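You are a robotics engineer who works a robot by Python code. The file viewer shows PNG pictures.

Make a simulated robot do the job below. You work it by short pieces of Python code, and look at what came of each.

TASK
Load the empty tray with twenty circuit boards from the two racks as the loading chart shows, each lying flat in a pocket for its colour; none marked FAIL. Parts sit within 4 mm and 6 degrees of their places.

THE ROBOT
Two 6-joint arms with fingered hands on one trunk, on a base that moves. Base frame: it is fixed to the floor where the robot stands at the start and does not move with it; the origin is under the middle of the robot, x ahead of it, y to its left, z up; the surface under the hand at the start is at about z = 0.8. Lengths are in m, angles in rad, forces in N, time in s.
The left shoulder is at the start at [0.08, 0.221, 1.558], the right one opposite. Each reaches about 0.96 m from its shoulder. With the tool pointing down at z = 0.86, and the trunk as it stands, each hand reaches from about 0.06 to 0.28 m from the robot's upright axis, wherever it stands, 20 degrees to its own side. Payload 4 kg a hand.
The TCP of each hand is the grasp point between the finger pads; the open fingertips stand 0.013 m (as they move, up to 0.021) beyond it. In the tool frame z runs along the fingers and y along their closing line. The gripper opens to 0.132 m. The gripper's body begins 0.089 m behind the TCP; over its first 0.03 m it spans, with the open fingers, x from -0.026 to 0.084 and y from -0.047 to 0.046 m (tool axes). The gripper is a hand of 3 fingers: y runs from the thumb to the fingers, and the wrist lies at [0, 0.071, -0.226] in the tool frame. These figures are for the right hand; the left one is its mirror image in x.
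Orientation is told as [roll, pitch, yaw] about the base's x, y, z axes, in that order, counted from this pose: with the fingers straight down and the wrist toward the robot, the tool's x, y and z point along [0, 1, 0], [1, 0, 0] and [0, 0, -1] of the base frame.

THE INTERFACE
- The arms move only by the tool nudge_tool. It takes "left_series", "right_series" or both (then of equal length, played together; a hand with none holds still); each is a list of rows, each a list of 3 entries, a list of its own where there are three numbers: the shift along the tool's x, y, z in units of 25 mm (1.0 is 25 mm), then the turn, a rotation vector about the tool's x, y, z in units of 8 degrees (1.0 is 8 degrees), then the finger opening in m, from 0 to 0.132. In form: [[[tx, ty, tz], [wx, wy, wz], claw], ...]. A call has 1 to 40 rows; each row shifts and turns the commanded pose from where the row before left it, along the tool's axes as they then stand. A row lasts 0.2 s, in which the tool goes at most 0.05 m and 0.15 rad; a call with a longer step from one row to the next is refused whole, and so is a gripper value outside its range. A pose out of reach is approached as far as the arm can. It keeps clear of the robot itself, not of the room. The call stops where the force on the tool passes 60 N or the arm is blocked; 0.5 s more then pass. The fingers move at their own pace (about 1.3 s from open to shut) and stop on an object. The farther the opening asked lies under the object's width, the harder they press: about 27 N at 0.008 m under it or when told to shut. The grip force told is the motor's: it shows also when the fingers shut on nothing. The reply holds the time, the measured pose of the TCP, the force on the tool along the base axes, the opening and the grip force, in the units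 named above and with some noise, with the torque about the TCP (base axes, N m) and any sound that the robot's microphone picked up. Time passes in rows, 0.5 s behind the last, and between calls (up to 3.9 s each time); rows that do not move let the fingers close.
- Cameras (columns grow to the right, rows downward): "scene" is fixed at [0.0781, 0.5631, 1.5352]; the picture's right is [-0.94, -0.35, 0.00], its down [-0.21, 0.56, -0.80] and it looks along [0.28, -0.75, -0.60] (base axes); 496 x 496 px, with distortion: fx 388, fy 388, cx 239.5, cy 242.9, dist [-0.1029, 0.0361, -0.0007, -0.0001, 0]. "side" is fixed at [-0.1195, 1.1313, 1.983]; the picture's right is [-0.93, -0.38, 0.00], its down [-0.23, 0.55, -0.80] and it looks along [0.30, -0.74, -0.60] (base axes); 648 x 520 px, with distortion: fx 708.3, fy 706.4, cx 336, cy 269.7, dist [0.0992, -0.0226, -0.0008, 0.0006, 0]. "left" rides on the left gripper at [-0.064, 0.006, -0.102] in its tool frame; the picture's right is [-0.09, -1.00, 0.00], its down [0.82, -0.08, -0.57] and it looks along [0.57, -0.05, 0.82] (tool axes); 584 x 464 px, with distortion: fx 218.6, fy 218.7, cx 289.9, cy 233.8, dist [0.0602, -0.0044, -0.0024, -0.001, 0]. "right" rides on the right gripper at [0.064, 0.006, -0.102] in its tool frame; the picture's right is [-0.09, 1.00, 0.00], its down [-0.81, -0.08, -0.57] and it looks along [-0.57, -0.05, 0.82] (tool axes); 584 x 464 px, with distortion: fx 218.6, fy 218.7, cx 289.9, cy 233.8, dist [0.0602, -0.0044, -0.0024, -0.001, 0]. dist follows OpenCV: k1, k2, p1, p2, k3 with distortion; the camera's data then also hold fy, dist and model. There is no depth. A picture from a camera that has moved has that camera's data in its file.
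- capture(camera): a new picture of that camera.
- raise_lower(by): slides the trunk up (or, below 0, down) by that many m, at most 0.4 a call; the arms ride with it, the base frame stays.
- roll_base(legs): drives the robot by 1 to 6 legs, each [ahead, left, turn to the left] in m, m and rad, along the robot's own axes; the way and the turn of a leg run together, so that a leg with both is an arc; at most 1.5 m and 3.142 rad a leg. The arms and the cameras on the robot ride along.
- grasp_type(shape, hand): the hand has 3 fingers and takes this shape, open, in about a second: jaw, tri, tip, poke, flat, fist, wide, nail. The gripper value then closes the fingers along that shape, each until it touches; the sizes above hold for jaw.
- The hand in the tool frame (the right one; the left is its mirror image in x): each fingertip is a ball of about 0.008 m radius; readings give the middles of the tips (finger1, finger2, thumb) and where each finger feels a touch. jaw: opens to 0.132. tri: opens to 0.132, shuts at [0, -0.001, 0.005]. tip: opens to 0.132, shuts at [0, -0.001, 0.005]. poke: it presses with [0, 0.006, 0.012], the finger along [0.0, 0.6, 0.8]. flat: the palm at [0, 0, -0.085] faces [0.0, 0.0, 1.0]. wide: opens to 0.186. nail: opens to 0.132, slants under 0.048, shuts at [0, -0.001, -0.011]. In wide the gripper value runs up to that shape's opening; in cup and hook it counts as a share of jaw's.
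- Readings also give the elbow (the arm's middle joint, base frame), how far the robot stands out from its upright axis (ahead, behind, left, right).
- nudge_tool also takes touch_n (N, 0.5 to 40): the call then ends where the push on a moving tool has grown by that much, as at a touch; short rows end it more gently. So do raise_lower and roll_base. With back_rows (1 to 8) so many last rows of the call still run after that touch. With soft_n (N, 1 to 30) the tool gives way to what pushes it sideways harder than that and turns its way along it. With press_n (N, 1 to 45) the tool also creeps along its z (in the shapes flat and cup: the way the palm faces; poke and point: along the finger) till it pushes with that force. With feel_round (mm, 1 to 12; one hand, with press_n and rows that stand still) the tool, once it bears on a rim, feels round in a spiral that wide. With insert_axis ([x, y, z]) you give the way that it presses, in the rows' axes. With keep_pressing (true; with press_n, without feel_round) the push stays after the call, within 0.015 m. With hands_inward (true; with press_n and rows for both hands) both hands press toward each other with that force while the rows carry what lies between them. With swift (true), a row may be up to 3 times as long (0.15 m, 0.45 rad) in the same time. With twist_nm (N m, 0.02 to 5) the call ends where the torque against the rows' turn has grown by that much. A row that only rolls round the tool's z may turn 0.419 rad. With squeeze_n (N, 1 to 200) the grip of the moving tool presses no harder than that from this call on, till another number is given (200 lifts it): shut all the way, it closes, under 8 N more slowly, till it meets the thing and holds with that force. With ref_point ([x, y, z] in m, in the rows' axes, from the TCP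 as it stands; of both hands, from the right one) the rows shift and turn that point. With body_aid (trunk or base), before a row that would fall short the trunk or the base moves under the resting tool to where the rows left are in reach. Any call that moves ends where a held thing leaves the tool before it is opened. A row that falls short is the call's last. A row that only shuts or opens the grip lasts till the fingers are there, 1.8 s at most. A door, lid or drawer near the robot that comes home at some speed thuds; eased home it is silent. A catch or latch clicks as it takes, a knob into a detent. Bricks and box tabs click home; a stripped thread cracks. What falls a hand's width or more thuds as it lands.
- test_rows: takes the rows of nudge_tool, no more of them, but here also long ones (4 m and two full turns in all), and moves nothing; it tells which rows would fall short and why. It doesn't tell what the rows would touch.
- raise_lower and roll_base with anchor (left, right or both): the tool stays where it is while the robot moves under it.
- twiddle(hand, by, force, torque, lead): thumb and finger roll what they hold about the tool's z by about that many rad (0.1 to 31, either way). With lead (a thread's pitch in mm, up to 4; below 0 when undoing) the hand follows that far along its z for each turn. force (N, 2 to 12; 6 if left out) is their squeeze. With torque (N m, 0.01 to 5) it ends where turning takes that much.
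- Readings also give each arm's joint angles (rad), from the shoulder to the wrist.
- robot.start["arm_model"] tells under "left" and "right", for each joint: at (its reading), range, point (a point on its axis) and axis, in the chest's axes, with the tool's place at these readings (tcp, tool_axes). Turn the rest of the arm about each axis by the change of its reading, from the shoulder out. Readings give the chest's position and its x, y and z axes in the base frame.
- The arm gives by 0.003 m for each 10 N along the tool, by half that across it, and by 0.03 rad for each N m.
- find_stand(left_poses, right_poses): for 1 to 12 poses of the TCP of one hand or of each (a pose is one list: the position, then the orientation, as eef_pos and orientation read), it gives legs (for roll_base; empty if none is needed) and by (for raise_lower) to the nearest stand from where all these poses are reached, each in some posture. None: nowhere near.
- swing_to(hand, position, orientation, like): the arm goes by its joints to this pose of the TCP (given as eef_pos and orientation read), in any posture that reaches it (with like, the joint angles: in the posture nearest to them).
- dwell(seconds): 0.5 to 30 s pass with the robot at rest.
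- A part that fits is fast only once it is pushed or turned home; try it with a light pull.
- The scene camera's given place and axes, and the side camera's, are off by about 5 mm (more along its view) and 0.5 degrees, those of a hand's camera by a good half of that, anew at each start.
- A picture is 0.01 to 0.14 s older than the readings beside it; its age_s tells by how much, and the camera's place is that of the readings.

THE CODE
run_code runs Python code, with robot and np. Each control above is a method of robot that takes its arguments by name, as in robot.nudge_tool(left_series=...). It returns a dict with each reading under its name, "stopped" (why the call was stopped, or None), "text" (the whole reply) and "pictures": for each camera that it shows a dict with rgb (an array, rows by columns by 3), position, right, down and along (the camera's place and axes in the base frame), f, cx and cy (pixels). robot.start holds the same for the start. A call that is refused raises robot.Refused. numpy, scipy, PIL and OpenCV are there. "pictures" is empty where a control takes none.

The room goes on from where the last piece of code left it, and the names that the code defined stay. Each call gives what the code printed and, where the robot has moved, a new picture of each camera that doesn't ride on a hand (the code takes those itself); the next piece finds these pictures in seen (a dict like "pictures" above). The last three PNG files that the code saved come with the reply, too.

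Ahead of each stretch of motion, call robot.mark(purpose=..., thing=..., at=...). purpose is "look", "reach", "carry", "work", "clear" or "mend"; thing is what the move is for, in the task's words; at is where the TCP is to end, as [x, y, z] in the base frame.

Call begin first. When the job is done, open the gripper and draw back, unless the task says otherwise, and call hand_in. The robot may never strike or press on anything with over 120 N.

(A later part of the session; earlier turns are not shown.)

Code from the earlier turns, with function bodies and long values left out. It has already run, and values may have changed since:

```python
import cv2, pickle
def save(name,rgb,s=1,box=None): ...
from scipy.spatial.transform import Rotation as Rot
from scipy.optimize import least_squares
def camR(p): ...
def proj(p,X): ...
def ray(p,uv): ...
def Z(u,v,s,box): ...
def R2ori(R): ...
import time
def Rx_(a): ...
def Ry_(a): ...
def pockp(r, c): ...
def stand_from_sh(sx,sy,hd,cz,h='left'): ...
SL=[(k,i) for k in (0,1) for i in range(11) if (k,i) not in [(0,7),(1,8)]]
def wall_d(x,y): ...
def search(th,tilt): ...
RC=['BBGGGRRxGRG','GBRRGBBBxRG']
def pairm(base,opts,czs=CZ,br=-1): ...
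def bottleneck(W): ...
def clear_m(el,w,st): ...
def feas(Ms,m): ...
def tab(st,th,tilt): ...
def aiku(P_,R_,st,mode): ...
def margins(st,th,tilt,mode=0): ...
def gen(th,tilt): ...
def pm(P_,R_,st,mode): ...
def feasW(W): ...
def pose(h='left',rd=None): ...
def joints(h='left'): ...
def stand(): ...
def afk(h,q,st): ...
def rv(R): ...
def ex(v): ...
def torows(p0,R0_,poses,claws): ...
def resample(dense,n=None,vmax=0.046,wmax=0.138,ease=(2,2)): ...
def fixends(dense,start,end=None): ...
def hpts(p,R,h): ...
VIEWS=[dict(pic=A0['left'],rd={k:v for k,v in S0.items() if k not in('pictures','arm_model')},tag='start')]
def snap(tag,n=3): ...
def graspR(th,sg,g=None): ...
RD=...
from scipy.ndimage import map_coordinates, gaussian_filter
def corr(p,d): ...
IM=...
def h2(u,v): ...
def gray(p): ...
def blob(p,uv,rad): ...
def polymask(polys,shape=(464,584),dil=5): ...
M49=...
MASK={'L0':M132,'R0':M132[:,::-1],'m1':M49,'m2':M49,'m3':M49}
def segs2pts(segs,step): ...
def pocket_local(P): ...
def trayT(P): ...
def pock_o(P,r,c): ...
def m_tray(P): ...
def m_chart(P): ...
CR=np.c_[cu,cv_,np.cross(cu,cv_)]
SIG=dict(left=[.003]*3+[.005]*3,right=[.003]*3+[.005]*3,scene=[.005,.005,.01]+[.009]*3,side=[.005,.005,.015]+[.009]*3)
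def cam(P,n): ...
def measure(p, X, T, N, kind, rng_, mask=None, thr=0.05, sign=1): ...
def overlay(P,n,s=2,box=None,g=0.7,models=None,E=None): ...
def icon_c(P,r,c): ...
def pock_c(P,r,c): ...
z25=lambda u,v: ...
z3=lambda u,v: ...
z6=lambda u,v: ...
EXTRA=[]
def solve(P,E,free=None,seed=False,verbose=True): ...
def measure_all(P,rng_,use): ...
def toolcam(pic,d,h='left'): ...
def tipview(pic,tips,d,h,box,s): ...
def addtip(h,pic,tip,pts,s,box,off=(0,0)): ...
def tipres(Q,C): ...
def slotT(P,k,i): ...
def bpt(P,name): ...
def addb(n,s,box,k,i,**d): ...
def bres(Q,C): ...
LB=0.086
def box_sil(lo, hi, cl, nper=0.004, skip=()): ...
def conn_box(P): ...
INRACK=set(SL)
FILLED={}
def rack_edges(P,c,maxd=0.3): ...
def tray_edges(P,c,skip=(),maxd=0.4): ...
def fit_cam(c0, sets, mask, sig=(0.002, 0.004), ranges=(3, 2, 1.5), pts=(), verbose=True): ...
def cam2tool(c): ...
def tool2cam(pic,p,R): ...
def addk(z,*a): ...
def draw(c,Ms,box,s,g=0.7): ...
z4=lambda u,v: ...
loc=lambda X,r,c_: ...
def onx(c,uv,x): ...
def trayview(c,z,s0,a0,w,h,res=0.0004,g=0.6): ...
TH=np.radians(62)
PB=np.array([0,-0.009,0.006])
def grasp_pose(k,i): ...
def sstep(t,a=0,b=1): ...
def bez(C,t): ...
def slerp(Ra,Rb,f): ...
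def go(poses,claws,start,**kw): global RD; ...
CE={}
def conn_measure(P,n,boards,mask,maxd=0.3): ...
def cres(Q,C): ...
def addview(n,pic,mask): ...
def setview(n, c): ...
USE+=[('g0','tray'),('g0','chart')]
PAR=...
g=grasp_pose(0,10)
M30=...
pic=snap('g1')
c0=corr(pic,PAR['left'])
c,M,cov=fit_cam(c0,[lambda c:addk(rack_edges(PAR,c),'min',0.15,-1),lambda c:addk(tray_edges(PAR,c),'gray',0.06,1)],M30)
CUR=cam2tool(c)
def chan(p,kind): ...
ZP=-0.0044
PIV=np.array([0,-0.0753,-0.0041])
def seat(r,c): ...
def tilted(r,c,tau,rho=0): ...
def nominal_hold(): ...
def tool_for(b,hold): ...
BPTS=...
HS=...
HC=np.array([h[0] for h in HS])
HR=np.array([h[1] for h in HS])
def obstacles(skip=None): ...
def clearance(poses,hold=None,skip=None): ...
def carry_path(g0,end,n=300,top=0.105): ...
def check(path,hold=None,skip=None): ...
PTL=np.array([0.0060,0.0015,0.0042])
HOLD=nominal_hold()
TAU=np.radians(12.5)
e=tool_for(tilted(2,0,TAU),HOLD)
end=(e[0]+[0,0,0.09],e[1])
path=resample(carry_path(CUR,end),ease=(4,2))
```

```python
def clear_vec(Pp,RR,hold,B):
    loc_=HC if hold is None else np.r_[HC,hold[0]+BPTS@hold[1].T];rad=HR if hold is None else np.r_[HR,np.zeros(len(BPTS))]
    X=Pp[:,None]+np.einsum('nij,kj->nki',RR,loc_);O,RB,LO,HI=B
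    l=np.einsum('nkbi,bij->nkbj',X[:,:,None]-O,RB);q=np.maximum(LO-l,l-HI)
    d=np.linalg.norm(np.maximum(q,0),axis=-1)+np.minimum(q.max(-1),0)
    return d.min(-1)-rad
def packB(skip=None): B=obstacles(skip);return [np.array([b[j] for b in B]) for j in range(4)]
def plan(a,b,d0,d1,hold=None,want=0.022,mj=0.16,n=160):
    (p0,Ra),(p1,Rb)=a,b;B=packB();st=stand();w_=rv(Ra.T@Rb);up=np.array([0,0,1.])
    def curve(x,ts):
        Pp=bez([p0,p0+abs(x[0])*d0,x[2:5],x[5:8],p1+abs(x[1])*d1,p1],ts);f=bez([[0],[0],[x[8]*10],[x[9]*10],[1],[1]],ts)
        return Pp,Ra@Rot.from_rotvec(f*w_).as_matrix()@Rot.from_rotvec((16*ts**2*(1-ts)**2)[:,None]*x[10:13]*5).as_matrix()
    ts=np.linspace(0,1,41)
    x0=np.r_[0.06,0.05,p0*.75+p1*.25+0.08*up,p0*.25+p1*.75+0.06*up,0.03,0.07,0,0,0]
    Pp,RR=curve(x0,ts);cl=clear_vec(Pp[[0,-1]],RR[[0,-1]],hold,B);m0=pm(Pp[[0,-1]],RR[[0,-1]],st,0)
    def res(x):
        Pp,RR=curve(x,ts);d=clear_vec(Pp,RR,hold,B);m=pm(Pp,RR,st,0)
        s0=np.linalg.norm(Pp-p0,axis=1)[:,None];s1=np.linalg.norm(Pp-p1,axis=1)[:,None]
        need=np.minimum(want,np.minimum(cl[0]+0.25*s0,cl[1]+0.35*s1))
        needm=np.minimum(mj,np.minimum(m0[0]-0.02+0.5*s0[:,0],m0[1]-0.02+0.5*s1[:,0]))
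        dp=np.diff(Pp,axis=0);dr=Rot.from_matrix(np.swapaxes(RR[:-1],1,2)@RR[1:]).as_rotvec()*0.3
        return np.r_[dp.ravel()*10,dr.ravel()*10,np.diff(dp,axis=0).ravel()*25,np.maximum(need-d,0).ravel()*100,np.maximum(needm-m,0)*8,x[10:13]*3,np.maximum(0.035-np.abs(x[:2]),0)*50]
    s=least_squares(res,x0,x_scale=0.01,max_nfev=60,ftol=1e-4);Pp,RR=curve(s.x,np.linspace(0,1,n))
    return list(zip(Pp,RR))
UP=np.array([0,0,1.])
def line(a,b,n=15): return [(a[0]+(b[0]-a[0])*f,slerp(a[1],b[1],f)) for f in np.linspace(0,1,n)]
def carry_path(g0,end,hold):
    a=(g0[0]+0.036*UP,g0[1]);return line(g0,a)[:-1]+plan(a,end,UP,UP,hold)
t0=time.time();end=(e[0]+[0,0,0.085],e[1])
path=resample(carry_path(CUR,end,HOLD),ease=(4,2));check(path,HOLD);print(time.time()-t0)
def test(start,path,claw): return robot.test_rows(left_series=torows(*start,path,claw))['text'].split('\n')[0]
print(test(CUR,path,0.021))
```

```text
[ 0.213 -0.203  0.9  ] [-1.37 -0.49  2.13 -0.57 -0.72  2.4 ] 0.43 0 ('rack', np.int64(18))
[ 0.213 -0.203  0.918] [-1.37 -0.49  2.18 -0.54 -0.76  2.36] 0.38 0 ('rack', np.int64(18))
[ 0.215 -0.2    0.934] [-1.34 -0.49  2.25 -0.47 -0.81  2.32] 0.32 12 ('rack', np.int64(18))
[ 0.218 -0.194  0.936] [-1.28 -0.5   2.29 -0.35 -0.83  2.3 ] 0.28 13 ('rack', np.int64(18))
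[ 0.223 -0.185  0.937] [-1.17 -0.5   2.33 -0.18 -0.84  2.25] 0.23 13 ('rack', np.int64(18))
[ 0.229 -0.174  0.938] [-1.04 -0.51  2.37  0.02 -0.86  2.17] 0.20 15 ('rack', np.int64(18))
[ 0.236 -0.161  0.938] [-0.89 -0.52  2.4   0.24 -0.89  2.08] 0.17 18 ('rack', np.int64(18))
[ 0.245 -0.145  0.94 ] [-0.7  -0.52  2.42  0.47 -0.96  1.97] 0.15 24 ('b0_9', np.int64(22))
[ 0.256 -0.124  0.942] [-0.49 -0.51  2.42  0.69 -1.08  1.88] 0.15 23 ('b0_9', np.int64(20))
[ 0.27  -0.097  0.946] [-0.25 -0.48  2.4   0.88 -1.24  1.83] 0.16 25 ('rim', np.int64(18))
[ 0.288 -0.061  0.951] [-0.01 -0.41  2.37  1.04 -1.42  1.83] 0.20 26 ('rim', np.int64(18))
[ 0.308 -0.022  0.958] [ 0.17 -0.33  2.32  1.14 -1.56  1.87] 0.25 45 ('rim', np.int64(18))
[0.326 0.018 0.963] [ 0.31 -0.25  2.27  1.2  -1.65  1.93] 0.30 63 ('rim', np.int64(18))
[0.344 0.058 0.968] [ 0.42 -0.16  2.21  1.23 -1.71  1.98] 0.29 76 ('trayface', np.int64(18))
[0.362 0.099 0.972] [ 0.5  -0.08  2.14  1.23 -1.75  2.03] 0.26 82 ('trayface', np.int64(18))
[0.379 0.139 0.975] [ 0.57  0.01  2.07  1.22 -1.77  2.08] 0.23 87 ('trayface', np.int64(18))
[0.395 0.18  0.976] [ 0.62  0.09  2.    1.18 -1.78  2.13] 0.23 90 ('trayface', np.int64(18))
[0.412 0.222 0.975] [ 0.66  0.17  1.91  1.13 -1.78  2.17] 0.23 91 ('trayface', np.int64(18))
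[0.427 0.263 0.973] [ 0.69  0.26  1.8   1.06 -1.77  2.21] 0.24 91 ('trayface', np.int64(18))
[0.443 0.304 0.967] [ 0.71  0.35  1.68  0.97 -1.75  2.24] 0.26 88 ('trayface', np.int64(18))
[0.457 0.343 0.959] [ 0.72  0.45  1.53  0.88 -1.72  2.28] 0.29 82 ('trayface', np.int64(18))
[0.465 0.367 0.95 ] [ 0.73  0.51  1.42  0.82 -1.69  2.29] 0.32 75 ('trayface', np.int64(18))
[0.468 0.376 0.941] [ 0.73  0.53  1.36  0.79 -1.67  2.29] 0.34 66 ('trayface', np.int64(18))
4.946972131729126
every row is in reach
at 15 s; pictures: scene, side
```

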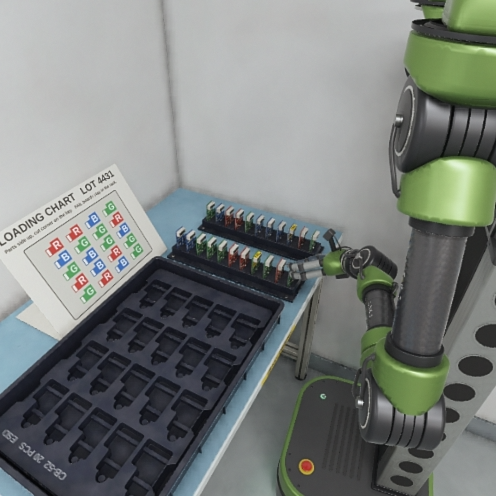

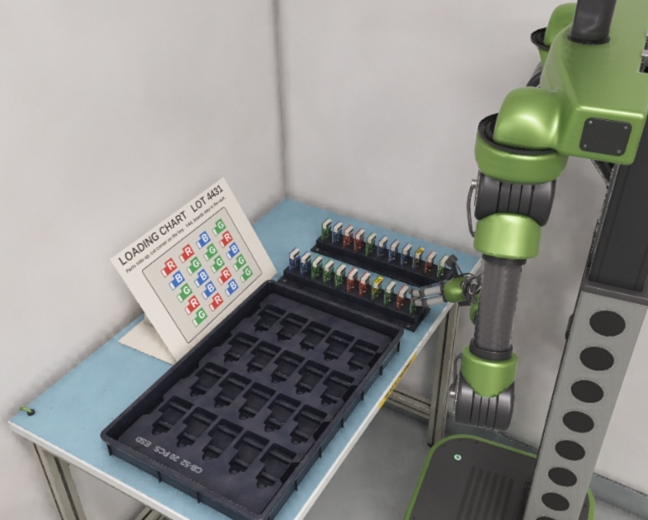

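```python
cg=cam(PAR,'g0');o,R=slotT(PAR,0,10)
for uv in [(640,762),(700,833)]:
    d=R.T@ray(cg,Z(*uv,6,(190,130)))[0];cl=R.T@(cg['position']-o)
    print([((cl+d*(n_-cl[2])/d[2])*1000).round(1) for n_ in (0.002,0.005,0.016)])
HANG=True
_cv=clear_vec
def clear_vec(Pp,RR,hold,B):
    d=_cv(Pp,RR,hold,B)
    if hold is None or not HANG: return d
    X=Pp+RR@PTL-[0,0,0.078];O,RB,LO,HI=B;l=np.einsum('nbi,bij->nbj',X[:,None]-O,RB);q=np.maximum(LO-l,l-HI)
    return np.c_[d,(np.linalg.norm(np.maximum(q,0),axis=-1)+np.minimum(q.max(-1),0)).min(-1)+0.008]
def carry_path(g0,end,hold):
    a=(g0[0]+0.05*UP,g0[1]);return line(g0,a)[:-1]+plan(a,end,UP,UP,hold,want=0.03,mj=0.14)
path=resample(carry_path(CUR,end,HOLD),ease=(4,2));check(path,HOLD)
tx=test(CUR,path,0.021);print(tx)
```

```text
[array([ -2.3, -59.9,   2. ]), array([ -1.7, -52.2,   5. ]), array([  0.6, -24.2,  16. ])]
[array([  2.9, -91.1,   2. ]), array([  3.3, -81.9,   5. ]), array([  4.6, -48.2,  16. ])]
[ 0.213 -0.203  0.901] [-1.37 -0.49  2.13 -0.57 -0.72  2.4 ] 0.43 0 ('rack', np.int64(18))
[ 0.213 -0.203  0.919] [-1.37 -0.49  2.19 -0.54 -0.76  2.36] 0.38 0 ('rack', np.int64(18))
[ 0.213 -0.202  0.945] [-1.36 -0.49  2.26 -0.49 -0.83  2.3 ] 0.30 22 ('b0_9', np.int64(26))
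[ 0.216 -0.2    0.95 ] [-1.3  -0.49  2.31 -0.36 -0.85  2.28] 0.25 26 ('rack', np.int64(18))
[ 0.219 -0.195  0.951] [-1.2  -0.5   2.35 -0.19 -0.85  2.23] 0.21 27 ('rack', np.int64(18))
[ 0.225 -0.187  0.952] [-1.07 -0.51  2.39  0.02 -0.85  2.15] 0.18 29 ('rack', np.int64(18))
[ 0.232 -0.177  0.954] [-0.92 -0.52  2.42  0.26 -0.87  2.04] 0.15 33 ('rack', np.int64(18))
[ 0.241 -0.162  0.956] [-0.73 -0.52  2.43  0.52 -0.93  1.92] 0.13 31 ('b0_9', np.int64(20))
[ 0.253 -0.142  0.961] [-0.51 -0.52  2.44  0.77 -1.04  1.81] 0.13 30 ('b0_9', np.int64(20))
[ 0.27  -0.114  0.968] [-0.25 -0.49  2.43  0.99 -1.2   1.76] 0.14 36 ('b0_9', np.int64(20))
[ 0.29  -0.075  0.977] [-0.   -0.43  2.39  1.14 -1.39  1.77] 0.17 51 ('rim', np.int64(18))
[ 0.311 -0.034  0.984] [ 0.18 -0.35  2.36  1.23 -1.52  1.83] 0.21 64 ('rim', np.int64(18))
[0.33  0.007 0.991] [ 0.32 -0.27  2.31  1.28 -1.61  1.9 ] 0.26 88 ('rim', np.int64(18))
[0.348 0.048 0.995] [ 0.43 -0.18  2.26  1.3  -1.66  1.96] 0.31 100 ('trayface', np.int64(18))
[0.366 0.09  0.997] [ 0.51 -0.1   2.2   1.3  -1.7   2.03] 0.31 105 ('trayface', np.int64(18))
[0.383 0.132 0.998] [ 0.58 -0.01  2.13  1.27 -1.73  2.09] 0.28 108 ('trayface', np.int64(18))
[0.4   0.175 0.996] [ 0.63  0.07  2.05  1.22 -1.74  2.14] 0.27 108 ('trayface', np.int64(18))
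[0.416 0.218 0.992] [ 0.66  0.16  1.96  1.16 -1.74  2.18] 0.26 107 ('trayface', np.int64(18))
[0.431 0.26  0.986] [ 0.69  0.25  1.85  1.08 -1.74  2.23] 0.26 103 ('trayface', np.int64(18))
[0.445 0.302 0.976] [ 0.71  0.35  1.71  0.98 -1.73  2.26] 0.27 96 ('trayface', np.int64(18))
[0.458 0.342 0.963] [ 0.72  0.44  1.55  0.88 -1.71  2.29] 0.29 86 ('trayface', np.int64(18))
[0.465 0.367 0.951] [ 0.73  0.51  1.42  0.82 -1.69  2.3 ] 0.32 76 ('trayface', np.int64(18))
[0.468 0.376 0.941] [ 0.73  0.53  1.36  0.79 -1.67  2.29] 0.34 66 ('trayface', np.int64(18))
every row is in reach
at 15 s; pictures: scene, side
```

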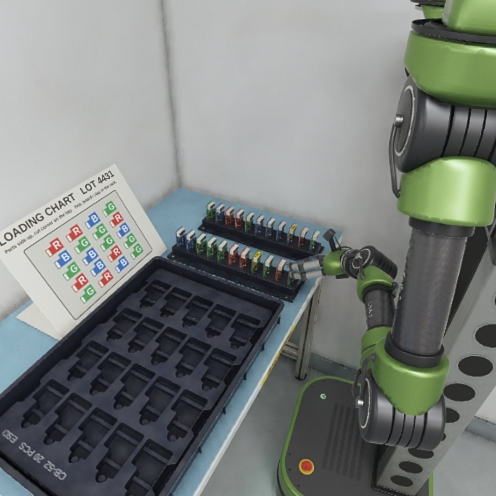

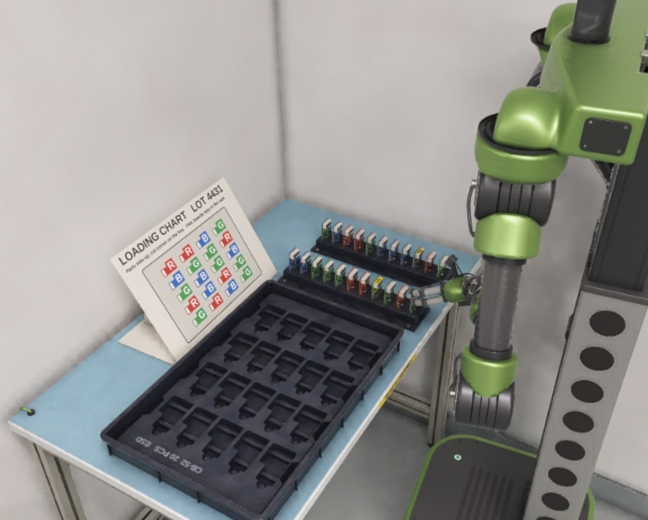

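```python
def in_hull(uv,pts,m):
    h=cv2.convexHull(pts.astype(np.float32));return np.array([cv2.pointPolygonTest(h,(float(u),float(v)),True)>-m for u,v in uv])
def corners(lo,hi): return np.array([[x,y,z] for x in(lo[0],hi[0]) for y in(lo[1],hi[1]) for z in(lo[2],hi[2])])
def bconn(c):
    x,t,m=box_sil(*conn_box(PAR),c['position'],nper=0.0025);return x,t,np.cross(m,t),'min',0.12,-1
def bpcb(c,col):
    wn,t_,wc,c0_,cl,hc,ls,W=PAR['brd'];t_=0.0018
    x1,t1,m1=box_sil((-wn/2,-LB,-t_),(wn/2,0,0),c['position'],nper=0.003);k1=(x1[:,0]<wn/2-1e-6)|(x1[:,1]>-ls+0.004)
    x2,t2,m2=box_sil((wn/2,-LB,-t_),(W-wn/2,-ls,0),c['position'],nper=0.003);k2=x2[:,0]>wn/2+1e-6
    x,t,m=np.r_[x1[k1],x2[k2]],np.r_[t1[k1],t2[k2]],np.r_[m1[k1],m2[k2]]
    k=~in_hull(proj(c,x),proj(c,corners(*conn_box(PAR))),1.5)
    return x[k],t[k],np.cross(m,t)[k],col,0.1,-1
MF=polymask([[(0,928),(0,830),(185,480),(305,435),(380,372),(510,362),(541,390),(530,422),(505,440),(516,470),(518,484),(455,520),(372,615),(372,928)],[(790,928),(785,620),(680,510),(632,470),(630,436),(660,415),(850,525),(965,600),(1080,928)]],dil=2)
def fit_hold(pic,hold,col,verbose=True,sig=(0.0015,0.04),ranges=(4,2.5,1.5)):
    tc=toolcam(pic,PAR['left']);o,R=hold
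    # parameters: shift and turn of the board about the pinch point
    def mk(d):
        R2=R@ex(d[3:]);o2=o+R@(PB+d[:3])-R2@PB;q=dict(tc);q['position']=R2.T@(tc['position']-o2);q['right'],q['down'],q['along']=camR(tc)@R2;return q,(o2,R2)
    d=np.zeros(6);sg=np.array([sig[0]]*3+[sig[1]]*3)
    for rg in ranges:
        c=mk(d)[0];M=[]
        for X,T,N,kind,thr,sign in (bconn(c),bpcb(c,col)):
            idx,uv,nn=measure(c,X,T,N,kind,rg,MF,thr,sign);M.append((X[idx],uv,nn,1/0.4))
        def res(d):
            c=mk(d)[0];o_=[]
            for X,uv,nn,w in M:
                e=((proj(c,X)-uv)*nn).sum(1);s=rg/3;o_.append(np.sign(e)*s*np.sqrt(np.log1p((e/s)**2))*w)
            return np.concatenate(o_+[d/sg])
        s=least_squares(res,d,x_scale=0.001);d=s.x
    c,h=mk(d);n0=nominal_hold();dd=np.r_[n0[1].T@(h[0]+h[1]@PB-PTL)*1000,np.degrees(rv(n0[1].T@h[1]))]
    info=[(len(X),round(1.48*float(np.median(np.abs(((proj(c,X)-uv)*nn).sum(1)))),2)) for X,uv,nn,w in M]
    sd=np.sqrt(np.diag(np.linalg.inv(s.jac.T@s.jac)))
    if verbose: print('   hold',info,'mm/deg from nominal',dd.round(1),'sd',np.r_[sd[:3]*1000,np.degrees(sd[3:])].round(1))
    return h,c,M,info,dd
a=(CUR[0]+0.05*UP,CUR[1])
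robot.mark(purpose='carry',thing='green circuit board',at=e[0].round(4).tolist())
go(resample(line(CUR,a),vmax=0.02,ease=(2,1)),0.021,CUR)
pic=snap('h0');c,M,cov=fit_cam(corr(pic,PAR['left']),[lambda c:addk(rack_edges(PAR,c),'min',0.15,-1),lambda c:addk(tray_edges(PAR,c),'gray',0.06,1)],M30)
CUR=cam2tool(c);print('visual err',((CUR[0]-a[0])*1000).round(1),(rv(CUR[1]@a[1].T)*1000).round(0))
HOLD,cb,Mb,info,dd=fit_hold(pic,nominal_hold(),'G')
save('b.png',draw(c,[(cb,Mb)],(230,180,350,290),9))
```

```text
t 16.2 stop None rows 5 err [ 1.7 -0.1  1. ] [-0. -0.  0.] F [0.8, -0.3, -0.1] gap 0.0237 11.9 cz 1.3914
   > left_touch: [-, [0.0097, 0.0182, 0.0055], [0.0021, -0.0115, 0.0028]]
   fit [(67, 0.17), (52, 0.35)] d [ 0.7 -0.1  0.3 -2.7 -1.4  0.8] sd [0.3 0.2 0.1 0.9 0.7 0.4]
visual err [ 0.8 -1.   1. ] [ 2.  3. -0.]
   hold [(15, 0.3), (30, 0.32)] mm/deg from nominal [-0.8  1.3  0.5  2.  -1.8  3.4] sd [0.1 0.8 0.5 0.2 0.4 0.2]
at 16 s; pictures: scene, side, b.png
```

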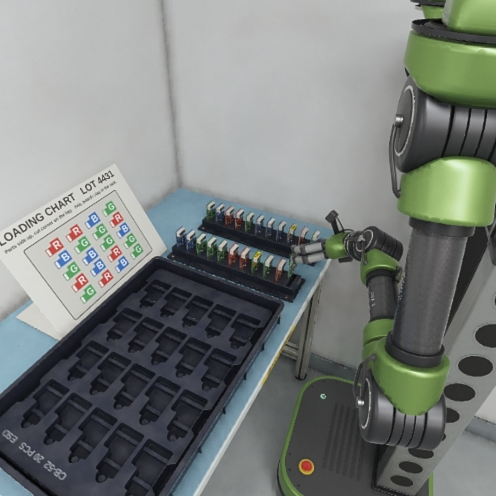

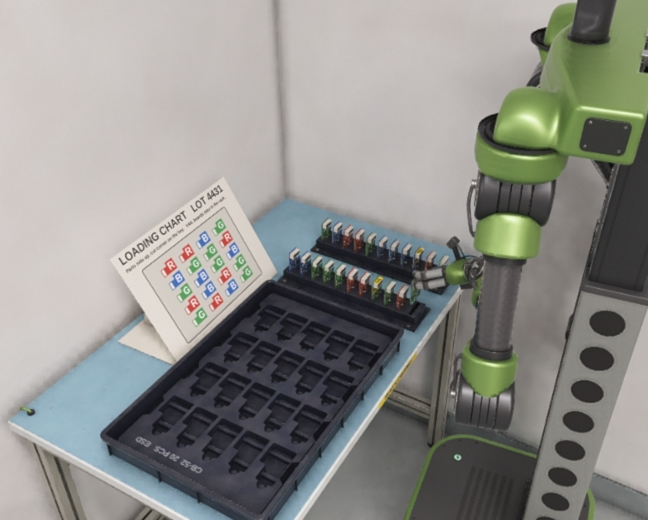

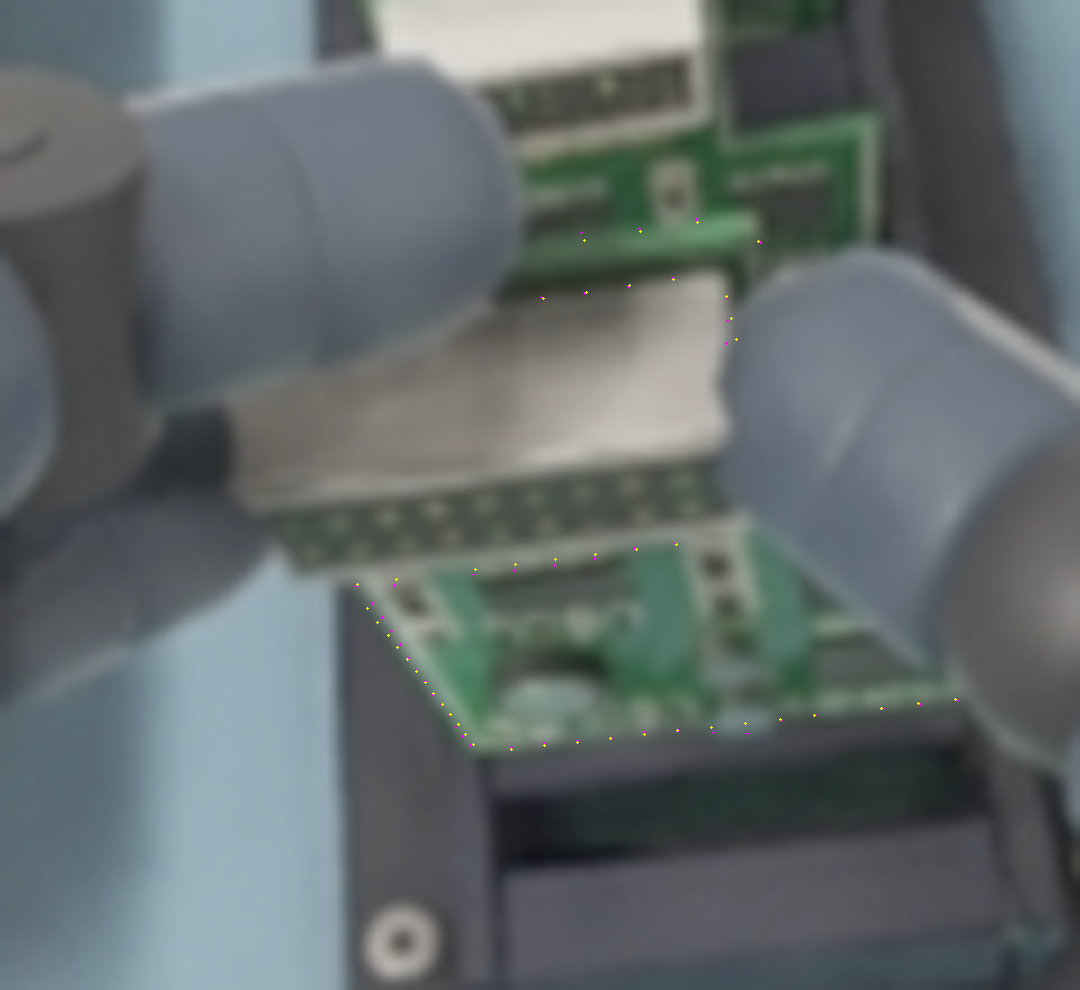

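```python
print(RD['left_fingertips'])
MF0=polymask([[(0,928),(0,830),(185,480),(305,435),(380,372),(490,365),(495,450),(500,490),(455,520),(372,615),(372,928)],[(790,928),(785,620),(680,512),(622,468),(620,436),(652,413),(850,525),(965,600),(1080,928)]],dil=1)
def fmask(pic,rd,base=MF0):
    tc=toolcam(pic,PAR['left']);m=np.zeros((464,584),np.uint8);A=np.array(rd['left_fingertips'][0])
    a=np.linspace(0,2*np.pi,24);pts=[]
    for X in (A,A+[0,0.02,-0.017]):
        d_=X-tc['position'];d_/=np.linalg.norm(d_);e1=np.cross(d_,[0,0,1]);e1/=np.linalg.norm(e1);e2=np.cross(d_,e1)
        pts.append(proj(tc,X+0.0092*(np.cos(a)[:,None]*e1+np.sin(a)[:,None]*e2)))
    cv2.fillPoly(m,[cv2.convexHull(np.concatenate(pts).round().astype(np.int32))],1);return base|(m>0)
e=tool_for(tilted(2,0,TAU),HOLD);end=(e[0]+[0,0,0.085],e[1])
path=resample(plan(CUR,end,UP,UP,HOLD,want=0.03,mj=0.14),ease=(2,2))
def summary(path,hold=None):
    Pp=np.array([p for p,_ in path]);RR=np.array([R for _,R in path]);m=pm(Pp,RR,stand(),0);d=_cv(Pp,RR,hold,packB()).min(1)
    print('   rows',len(path),'min margin %.2f'%m.min(),'clear',(d*1000).round().astype(int).tolist());return m.min(),d
summary(path,HOLD);tx=test(CUR,path,0.021);print(tx)
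assert tx.startswith('every')
robot.mark(purpose='carry',thing='green circuit board',at=e[0].round(4).tolist())
go(path,0.021,CUR);print(RD['left_fingertips'])
pic=snap('h1');MF=fmask(pic,RD)
MB=MF|polymask([[(500,400),(640,390),(720,530),(540,545)]],dil=8)
c,M,cov=fit_cam(corr(pic,PAR['left']),[lambda c:addk(tray_edges(PAR,c),'gray',0.06,1)],MB)
CUR=cam2tool(c);print('visual err',((CUR[0]-end[0])*1000).round(1),(rv(CUR[1]@end[1].T)*1000).round(0))
HOLD,cb,Mb,info,dd=fit_hold(pic,HOLD,'G')
save('a.png',draw(c,[(c,M)],(0,0,584,464),2));save('b.png',draw(c,[(cb,Mb)],(230,180,350,290),9))
```

```text
[[-0.0116, 0.01, 0.0027], [0.0119, 0.0229, 0.0052], [0.0001, -0.0181, 0.0028]]
   rows 21 min margin 0.13 clear [21, 26, 28, 30, 33, 30, 30, 37, 54, 66, 89, 103, 108, 110, 111, 109, 104, 97, 86, 76, 66]
every row is in reach
   t 21.8 stop None rows 21 err [-1.9  0.6  0.6] [-4. -7.  4.] F [0.3, 0.2, 0.1] gap 0.0223 4.4 cz 1.3911
   > left_touch: [-, [0.0101, 0.0156, 0.0048], [0.0015, -0.0136, 0.0046]]
[[-0.0116, 0.015, 0.004], [0.0129, 0.022, 0.0065], [-0.0001, -0.0214, 0.0039]]
   fit [(143, 0.37)] d [-1.7 -0.5 -0.1 -1.6  1.7  0.1] sd [0.3 0.3 0.2 1.5 1.2 0.9]
visual err [-4.3  0.8  1. ] [-5. -5.  5.]
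   hold [(16, 0.94), (6, 0.15)] mm/deg from nominal [-1.6 -1.3 -2.3 -0.  -2.6  2.2] sd [0.2 1.1 0.6 0.3 1.1 1.9]
at 22 s; pictures: scene, side, a.png, b.png
```

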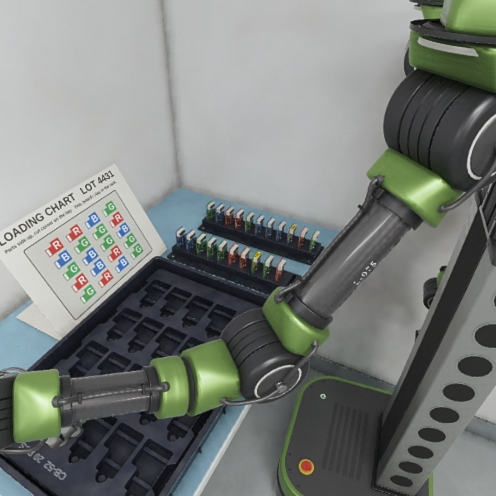

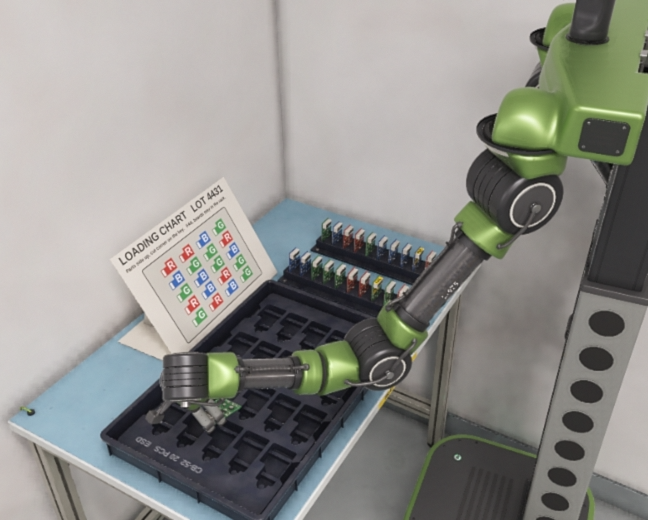

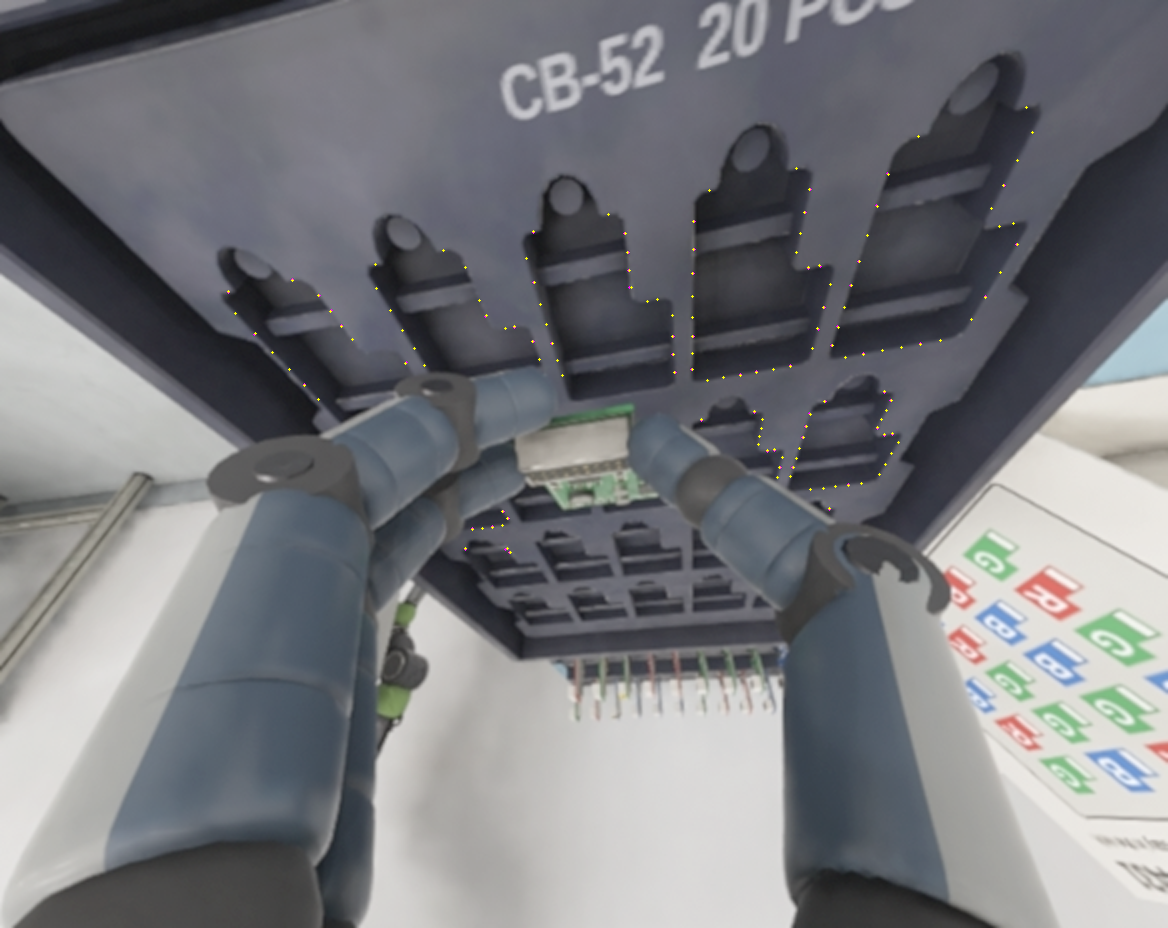

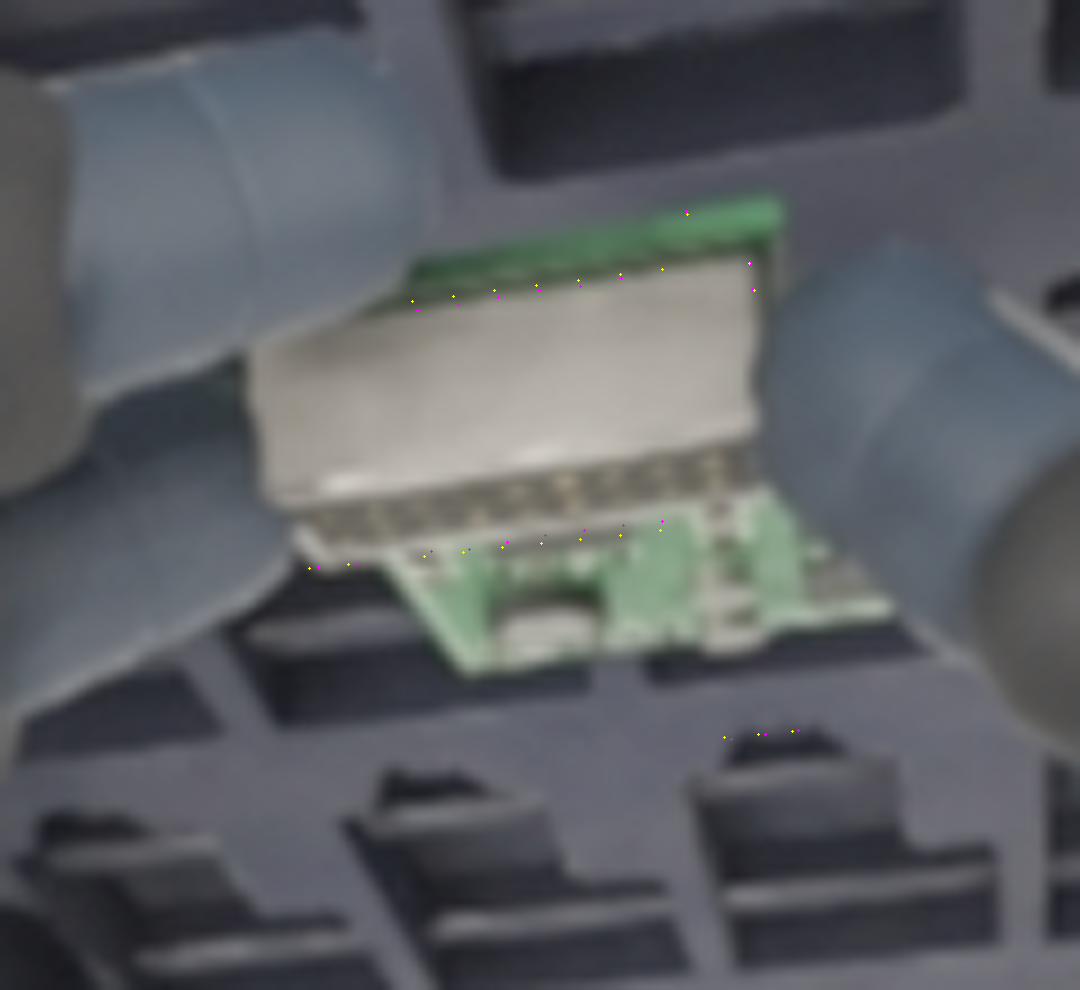

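```python
def turn_hold(hold,d):
    o,R=hold;R2=R@ex(d);return o+R@PB-R2@PB,R2
def hold_cam(pic,hold):
    tc=toolcam(pic,PAR['left']);o,R=hold;q=dict(tc);q['position']=R.T@(tc['position']-o);q['right'],q['down'],q['along']=camR(tc)@R;return q
def coarse_hold(pic,hold,col):
    g=gaussian_filter(chan(pic,col),0.8);best=[]
    for a in np.radians(np.arange(-20,8.1,1.0)):
        for b in np.radians(np.arange(-6,6.1,1.5)):
            h=turn_hold(hold,[-a,0,b]);c=hold_cam(pic,h)
            X=np.r_[[(s,-LB,0) for s in np.linspace(-0.016,0.028,12)],[(-0.018,y,0) for y in np.linspace(-0.083,-0.05,8)]];uv=proj(c,X)
            nn=np.r_[np.tile([0.12,1],(12,1)),np.tile([-0.8,0.6],(8,1))]
            f=lambda u:map_coordinates(g,[u[:,1],u[:,0]],order=1)
            best.append((np.minimum(f(uv-1.5*nn)-f(uv+1.5*nn),0.8).mean(),a,b))
    s,a,b=max(best);return turn_hold(hold,[-a,0,b]),(round(s,2),round(np.degrees(a),1),round(np.degrees(b),1))
h,inf=coarse_hold(pic,nominal_hold(),'G');print(inf)
HOLD,cb,Mb,info,dd=fit_hold(pic,h,'G',ranges=(3,2,1.5))
save('b.png',draw(c,[(cb,Mb)],(230,180,350,290),9))
```

```text
(np.float64(0.69), np.float64(-8.0), np.float64(3.0))
   hold [(22, 0.2), (24, 0.28)] mm/deg from nominal [ 1.1 -1.4 -2.1  7.3  0.3  1.6] sd [0.1 0.7 0.3 0.1 0.4 0.2]
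at 22 s; pictures: b.png
```

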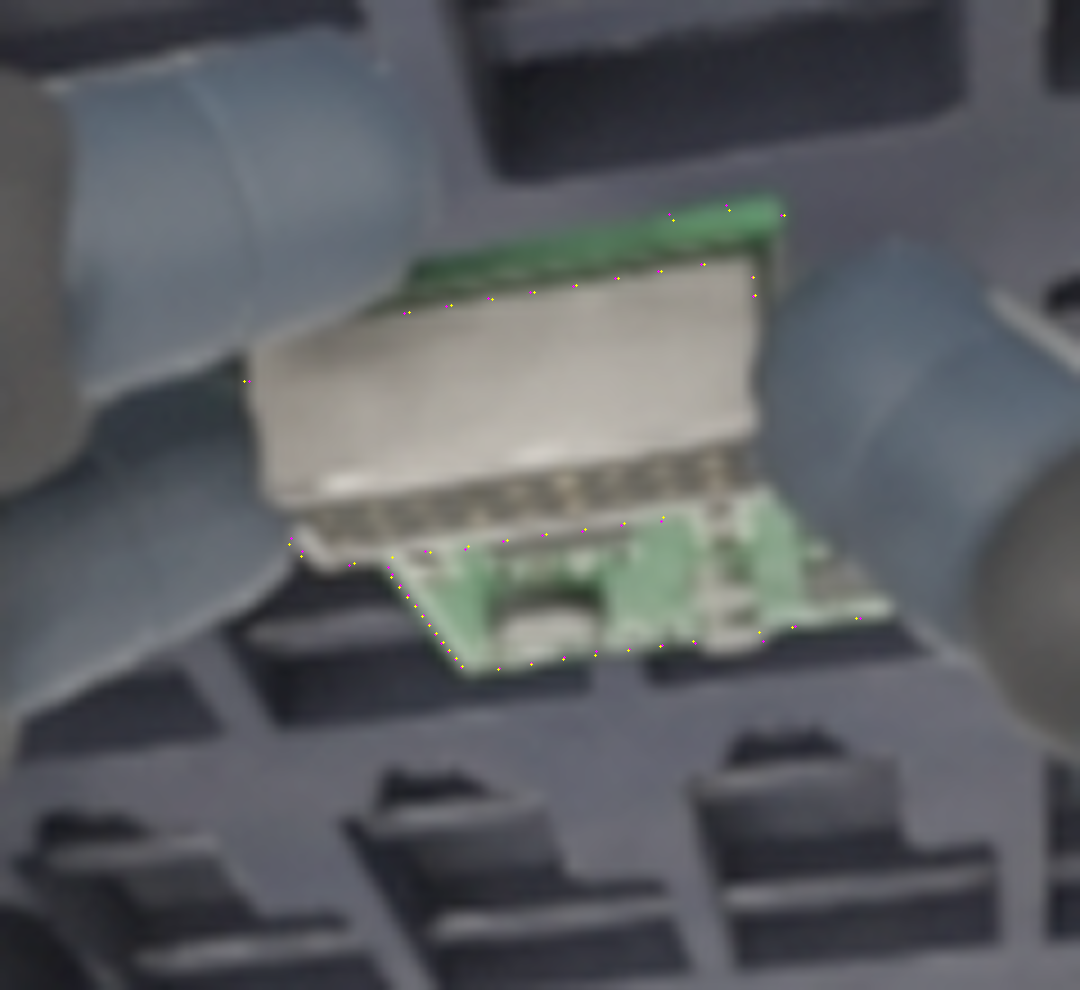

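```python
def place_pose(r,c_,hold,tips,extra=np.radians(3),rho=0,gapz=0.0012,openy=0.031):
    tips=np.array(tips);T=np.r_[tips,[[-0.0123,openy,0.005],[0.0123,openy,0.005],[0,-openy,0.004]]];pc=(tips[1]+tips[2])/2;zt=PAR['tray'][2]
    for tau in np.radians(np.arange(4,30,0.1)):
        b=tilted(r,c_,tau,rho);p,R=tool_for(b,hold);pw=p+R@pc;R2=ex(b[1][:,0]*extra)@R;p2=pw-R2@pc
        if (p2+T@R2.T)[:,2].min()-0.0085>=zt+gapz: return (p2,R2),tau
e,tau=place_pose(2,0,HOLD,RD['left_fingertips']);print(e[0],R2ori(e[1]),np.degrees(tau))
hov=(e[0]+0.02*UP,e[1])
path=resample(line(CUR,hov),vmax=0.025,ease=(1,2));summary(path,HOLD)
robot.mark(purpose='carry',thing='green circuit board',at=e[0].round(4).tolist())
go(path,0.021,CUR);print(RD['left_fingertips'])
def look_place(tag,col,hold0,tgt=None):
    global MF
    pic=snap(tag);MF=fmask(pic,RD)
    h,inf=coarse_hold(pic,hold0,col);hold,cb,Mb,info,dd=fit_hold(pic,h,col,ranges=(3,2,1.5))
    m=np.zeros((464,584),np.uint8);cv2.fillPoly(m,[cv2.convexHull(proj(cb,np.r_[BPTS,corners(*conn_box(PAR))]).round().astype(np.int32))],1)
    MB=(cv2.dilate((m>0).astype(np.uint8)|MF.astype(np.uint8),np.ones((7,7),np.uint8))>0)
    c,M,cov=fit_cam(corr(pic,PAR['left']),[lambda c:addk(tray_edges(PAR,c,skip=FILLED),'gray',0.06,1)],MB,ranges=(5,3,2,1.5))
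    VIEWS[-1].update(c=c,mask=MB,hold=hold,filled=list(FILLED));cur=cam2tool(c)
    if tgt is not None: print('   visual err',((cur[0]-tgt[0])*1000).round(1),(rv(cur[1]@tgt[1].T)*1000).round(0))
    return cur,hold,(c,M,cb,Mb,cov,info)
CUR,HOLD,V=look_place('h2','G',nominal_hold(),hov)
save('a.png',draw(V[0],[V[0:2],V[2:4]],(130,100,450,300),4))
```

```text
[0.467 0.377 0.858] [0.325 0.082 2.739] 13.099999999999968
   rows 4 min margin 0.31 clear [45, 21, 5, -3]
   t 23.2 stop None rows 4 err [ 2.1  0.4 -1.9] [ 3.  0. -0.] F [0.4, 0.3, 0.1] gap 0.0223 4.5 cz 1.391
   > left_touch: [-, [0.0107, 0.016, 0.0054], [0.0018, -0.0144, 0.0035]]
[[-0.0116, 0.015, 0.004], [0.0129, 0.022, 0.0065], [-0.0001, -0.0214, 0.0039]]
   hold [(17, 0.19), (28, 0.34)] mm/deg from nominal [ 0.8  0.7 -0.9  8.1 -0.3  2. ] sd [0.1 0.8 0.3 0.1 0.4 0.2]
   fit [(188, 0.36)] d [-0.4  0.4  0.3 -3.9  2.8 -0.8] sd [0.3 0.2 0.2 1.  1.1 0.7]
   visual err [-0.4  0.2 -2.4] [0. 1. 1.]
at 23 s; pictures: scene, side, a.png
```

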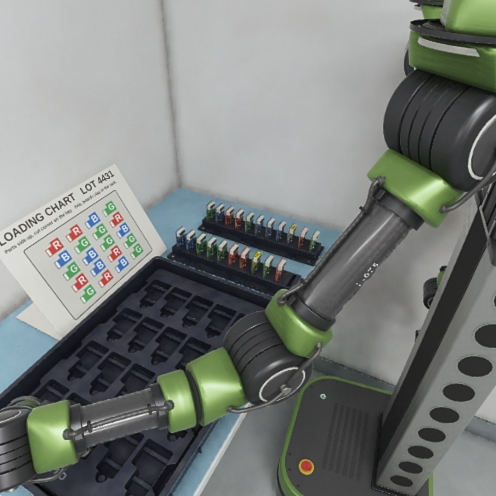

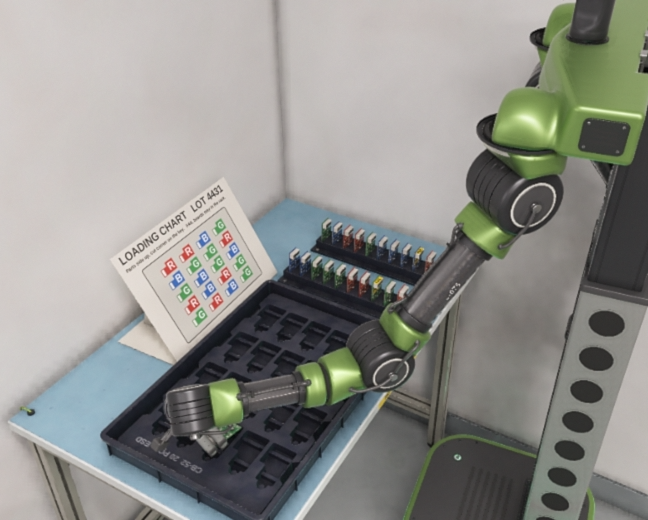

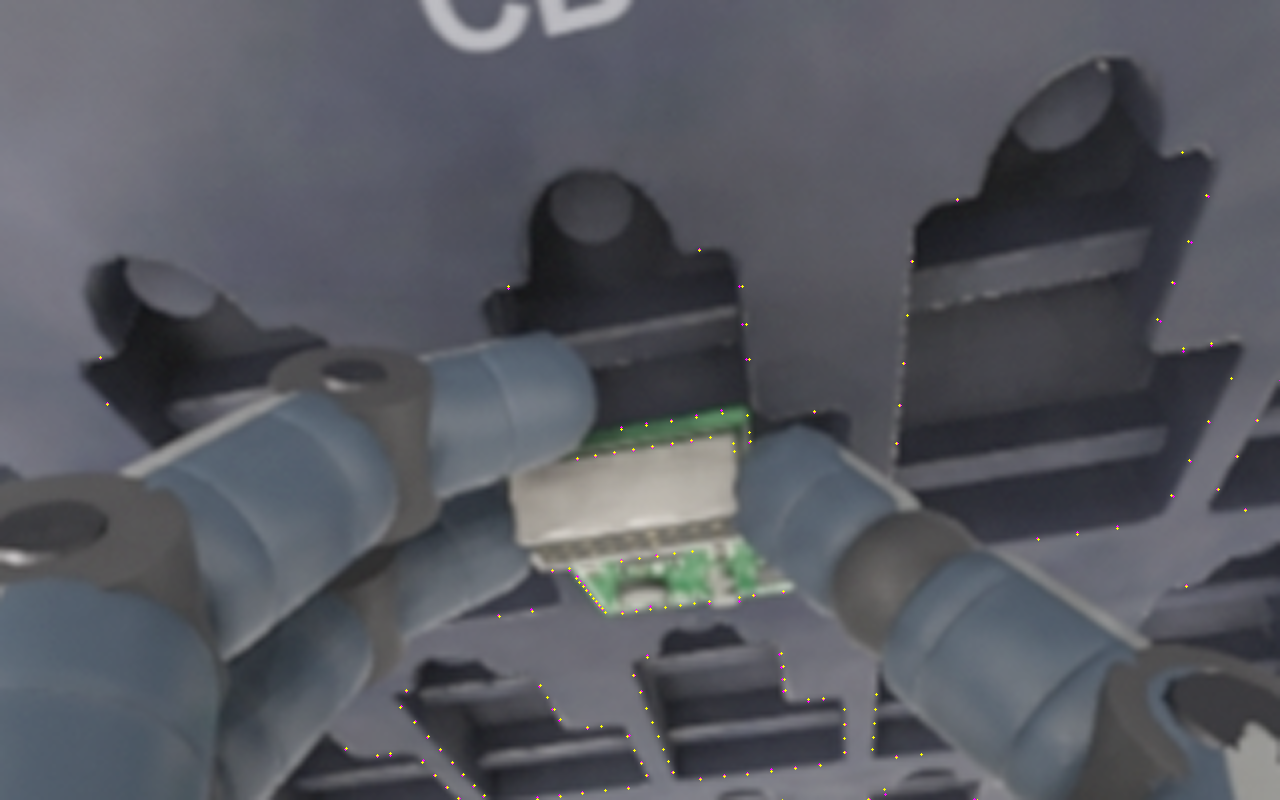

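```python
ZM=np.zeros((464,584),bool)
def fit_hold(pic,hold,col,verbose=True,sig=(0.001,0.08),ranges=(3,2,1.5),rd=None):
    tc=toolcam(pic,PAR['left']);o,R=hold;MA_=fmask(pic,rd or RD,ZM);MF=fmask(pic,rd or RD)
    def mk(d):
        R2=R@ex(d[3:]);h=(o+R@(PB+d[:3])-R2@PB,R2);return hold_cam(pic,h),h
    d=np.zeros(6);sg=np.array([0.002,sig[0],sig[0]]+[sig[1]]*3)
    for j,rg in enumerate(ranges):
        c=mk(d)[0];M=[]
        x,t,m=box_sil(*conn_box(PAR),c['position'],nper=0.0015);k=(np.abs(t[:,0])<0.5)|(np.arange(len(x))%2==0)
        for (X,T,N,kind,thr,sign),mask,r_ in (((x[k],t[k],np.cross(m,t)[k],'min',0.1,-1),MA_,rg+(2 if j==0 else 0)),(bpcb(c,col),MF,rg)):
            idx,uv,nn=measure(c,X,T,N,kind,r_,mask,thr,sign);M.append((X[idx],uv,nn,1/0.4))
        def res(d):
            c=mk(d)[0];o_=[]
            for X,uv,nn,w in M:
                e=((proj(c,X)-uv)*nn).sum(1);s=rg/3;o_.append(np.sign(e)*s*np.sqrt(np.log1p((e/s)**2))*w)
            return np.concatenate(o_+[d/sg])
        s=least_squares(res,d,x_scale=0.001);d=s.x
    c,h=mk(d);n0=nominal_hold();dd=np.r_[n0[1].T@(h[0]+h[1]@PB-PTL)*1000,np.degrees(rv(n0[1].T@h[1]))]
    info=[(len(X),round(1.48*float(np.median(np.abs(((proj(c,X)-uv)*nn).sum(1)))),2)) for X,uv,nn,w in M]
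    sd=np.sqrt(np.diag(np.linalg.inv(s.jac.T@s.jac)))
    if verbose: print('   hold',info,'mm/deg from nominal',dd.round(1),'sd',np.r_[sd[:3]*1000,np.degrees(sd[3:])].round(1))
    return h,c,M,info,dd
ims=[]
for v in VIEWS[-3:]:
    h,inf=coarse_hold(v['pic'],nominal_hold(),'G');h,cb,Mb,info,dd=fit_hold(v['pic'],h,'G',rd=v['rd']);ims.append(draw(v['pic'],[(cb,Mb)],(245,195,335,270),7))
HOLD=h;save('b.png',np.hstack(ims[1:]))
e,tau=place_pose(2,0,HOLD,RD['left_fingertips']);print((e[0]-CUR[0])*1000,np.degrees(rv(e[1]@CUR[1].T)),np.degrees(tau))
```

```text
hold [(16, 0.59), (30, 0.3)] mm/deg from nominal [-0.9  0.9  0.1  1.9 -1.9  3.3] sd [0.1 0.7 0.4 0.2 0.4 0.2]
   hold [(26, 0.39), (24, 0.21)] mm/deg from nominal [ 1.2 -1.9 -2.4  7.2  0.4  1.4] sd [0.1 0.5 0.2 0.1 0.4 0.2]
   hold [(28, 0.47), (28, 0.2)] mm/deg from nominal [ 0.9 -2.4 -2.8  7.7 -0.1  1.4] sd [0.1 0.4 0.2 0.1 0.4 0.2]
[  0.783   0.997 -17.532] [-0.863  0.471  0.215] 12.59999999999997
at 23 s; pictures: b.png
```

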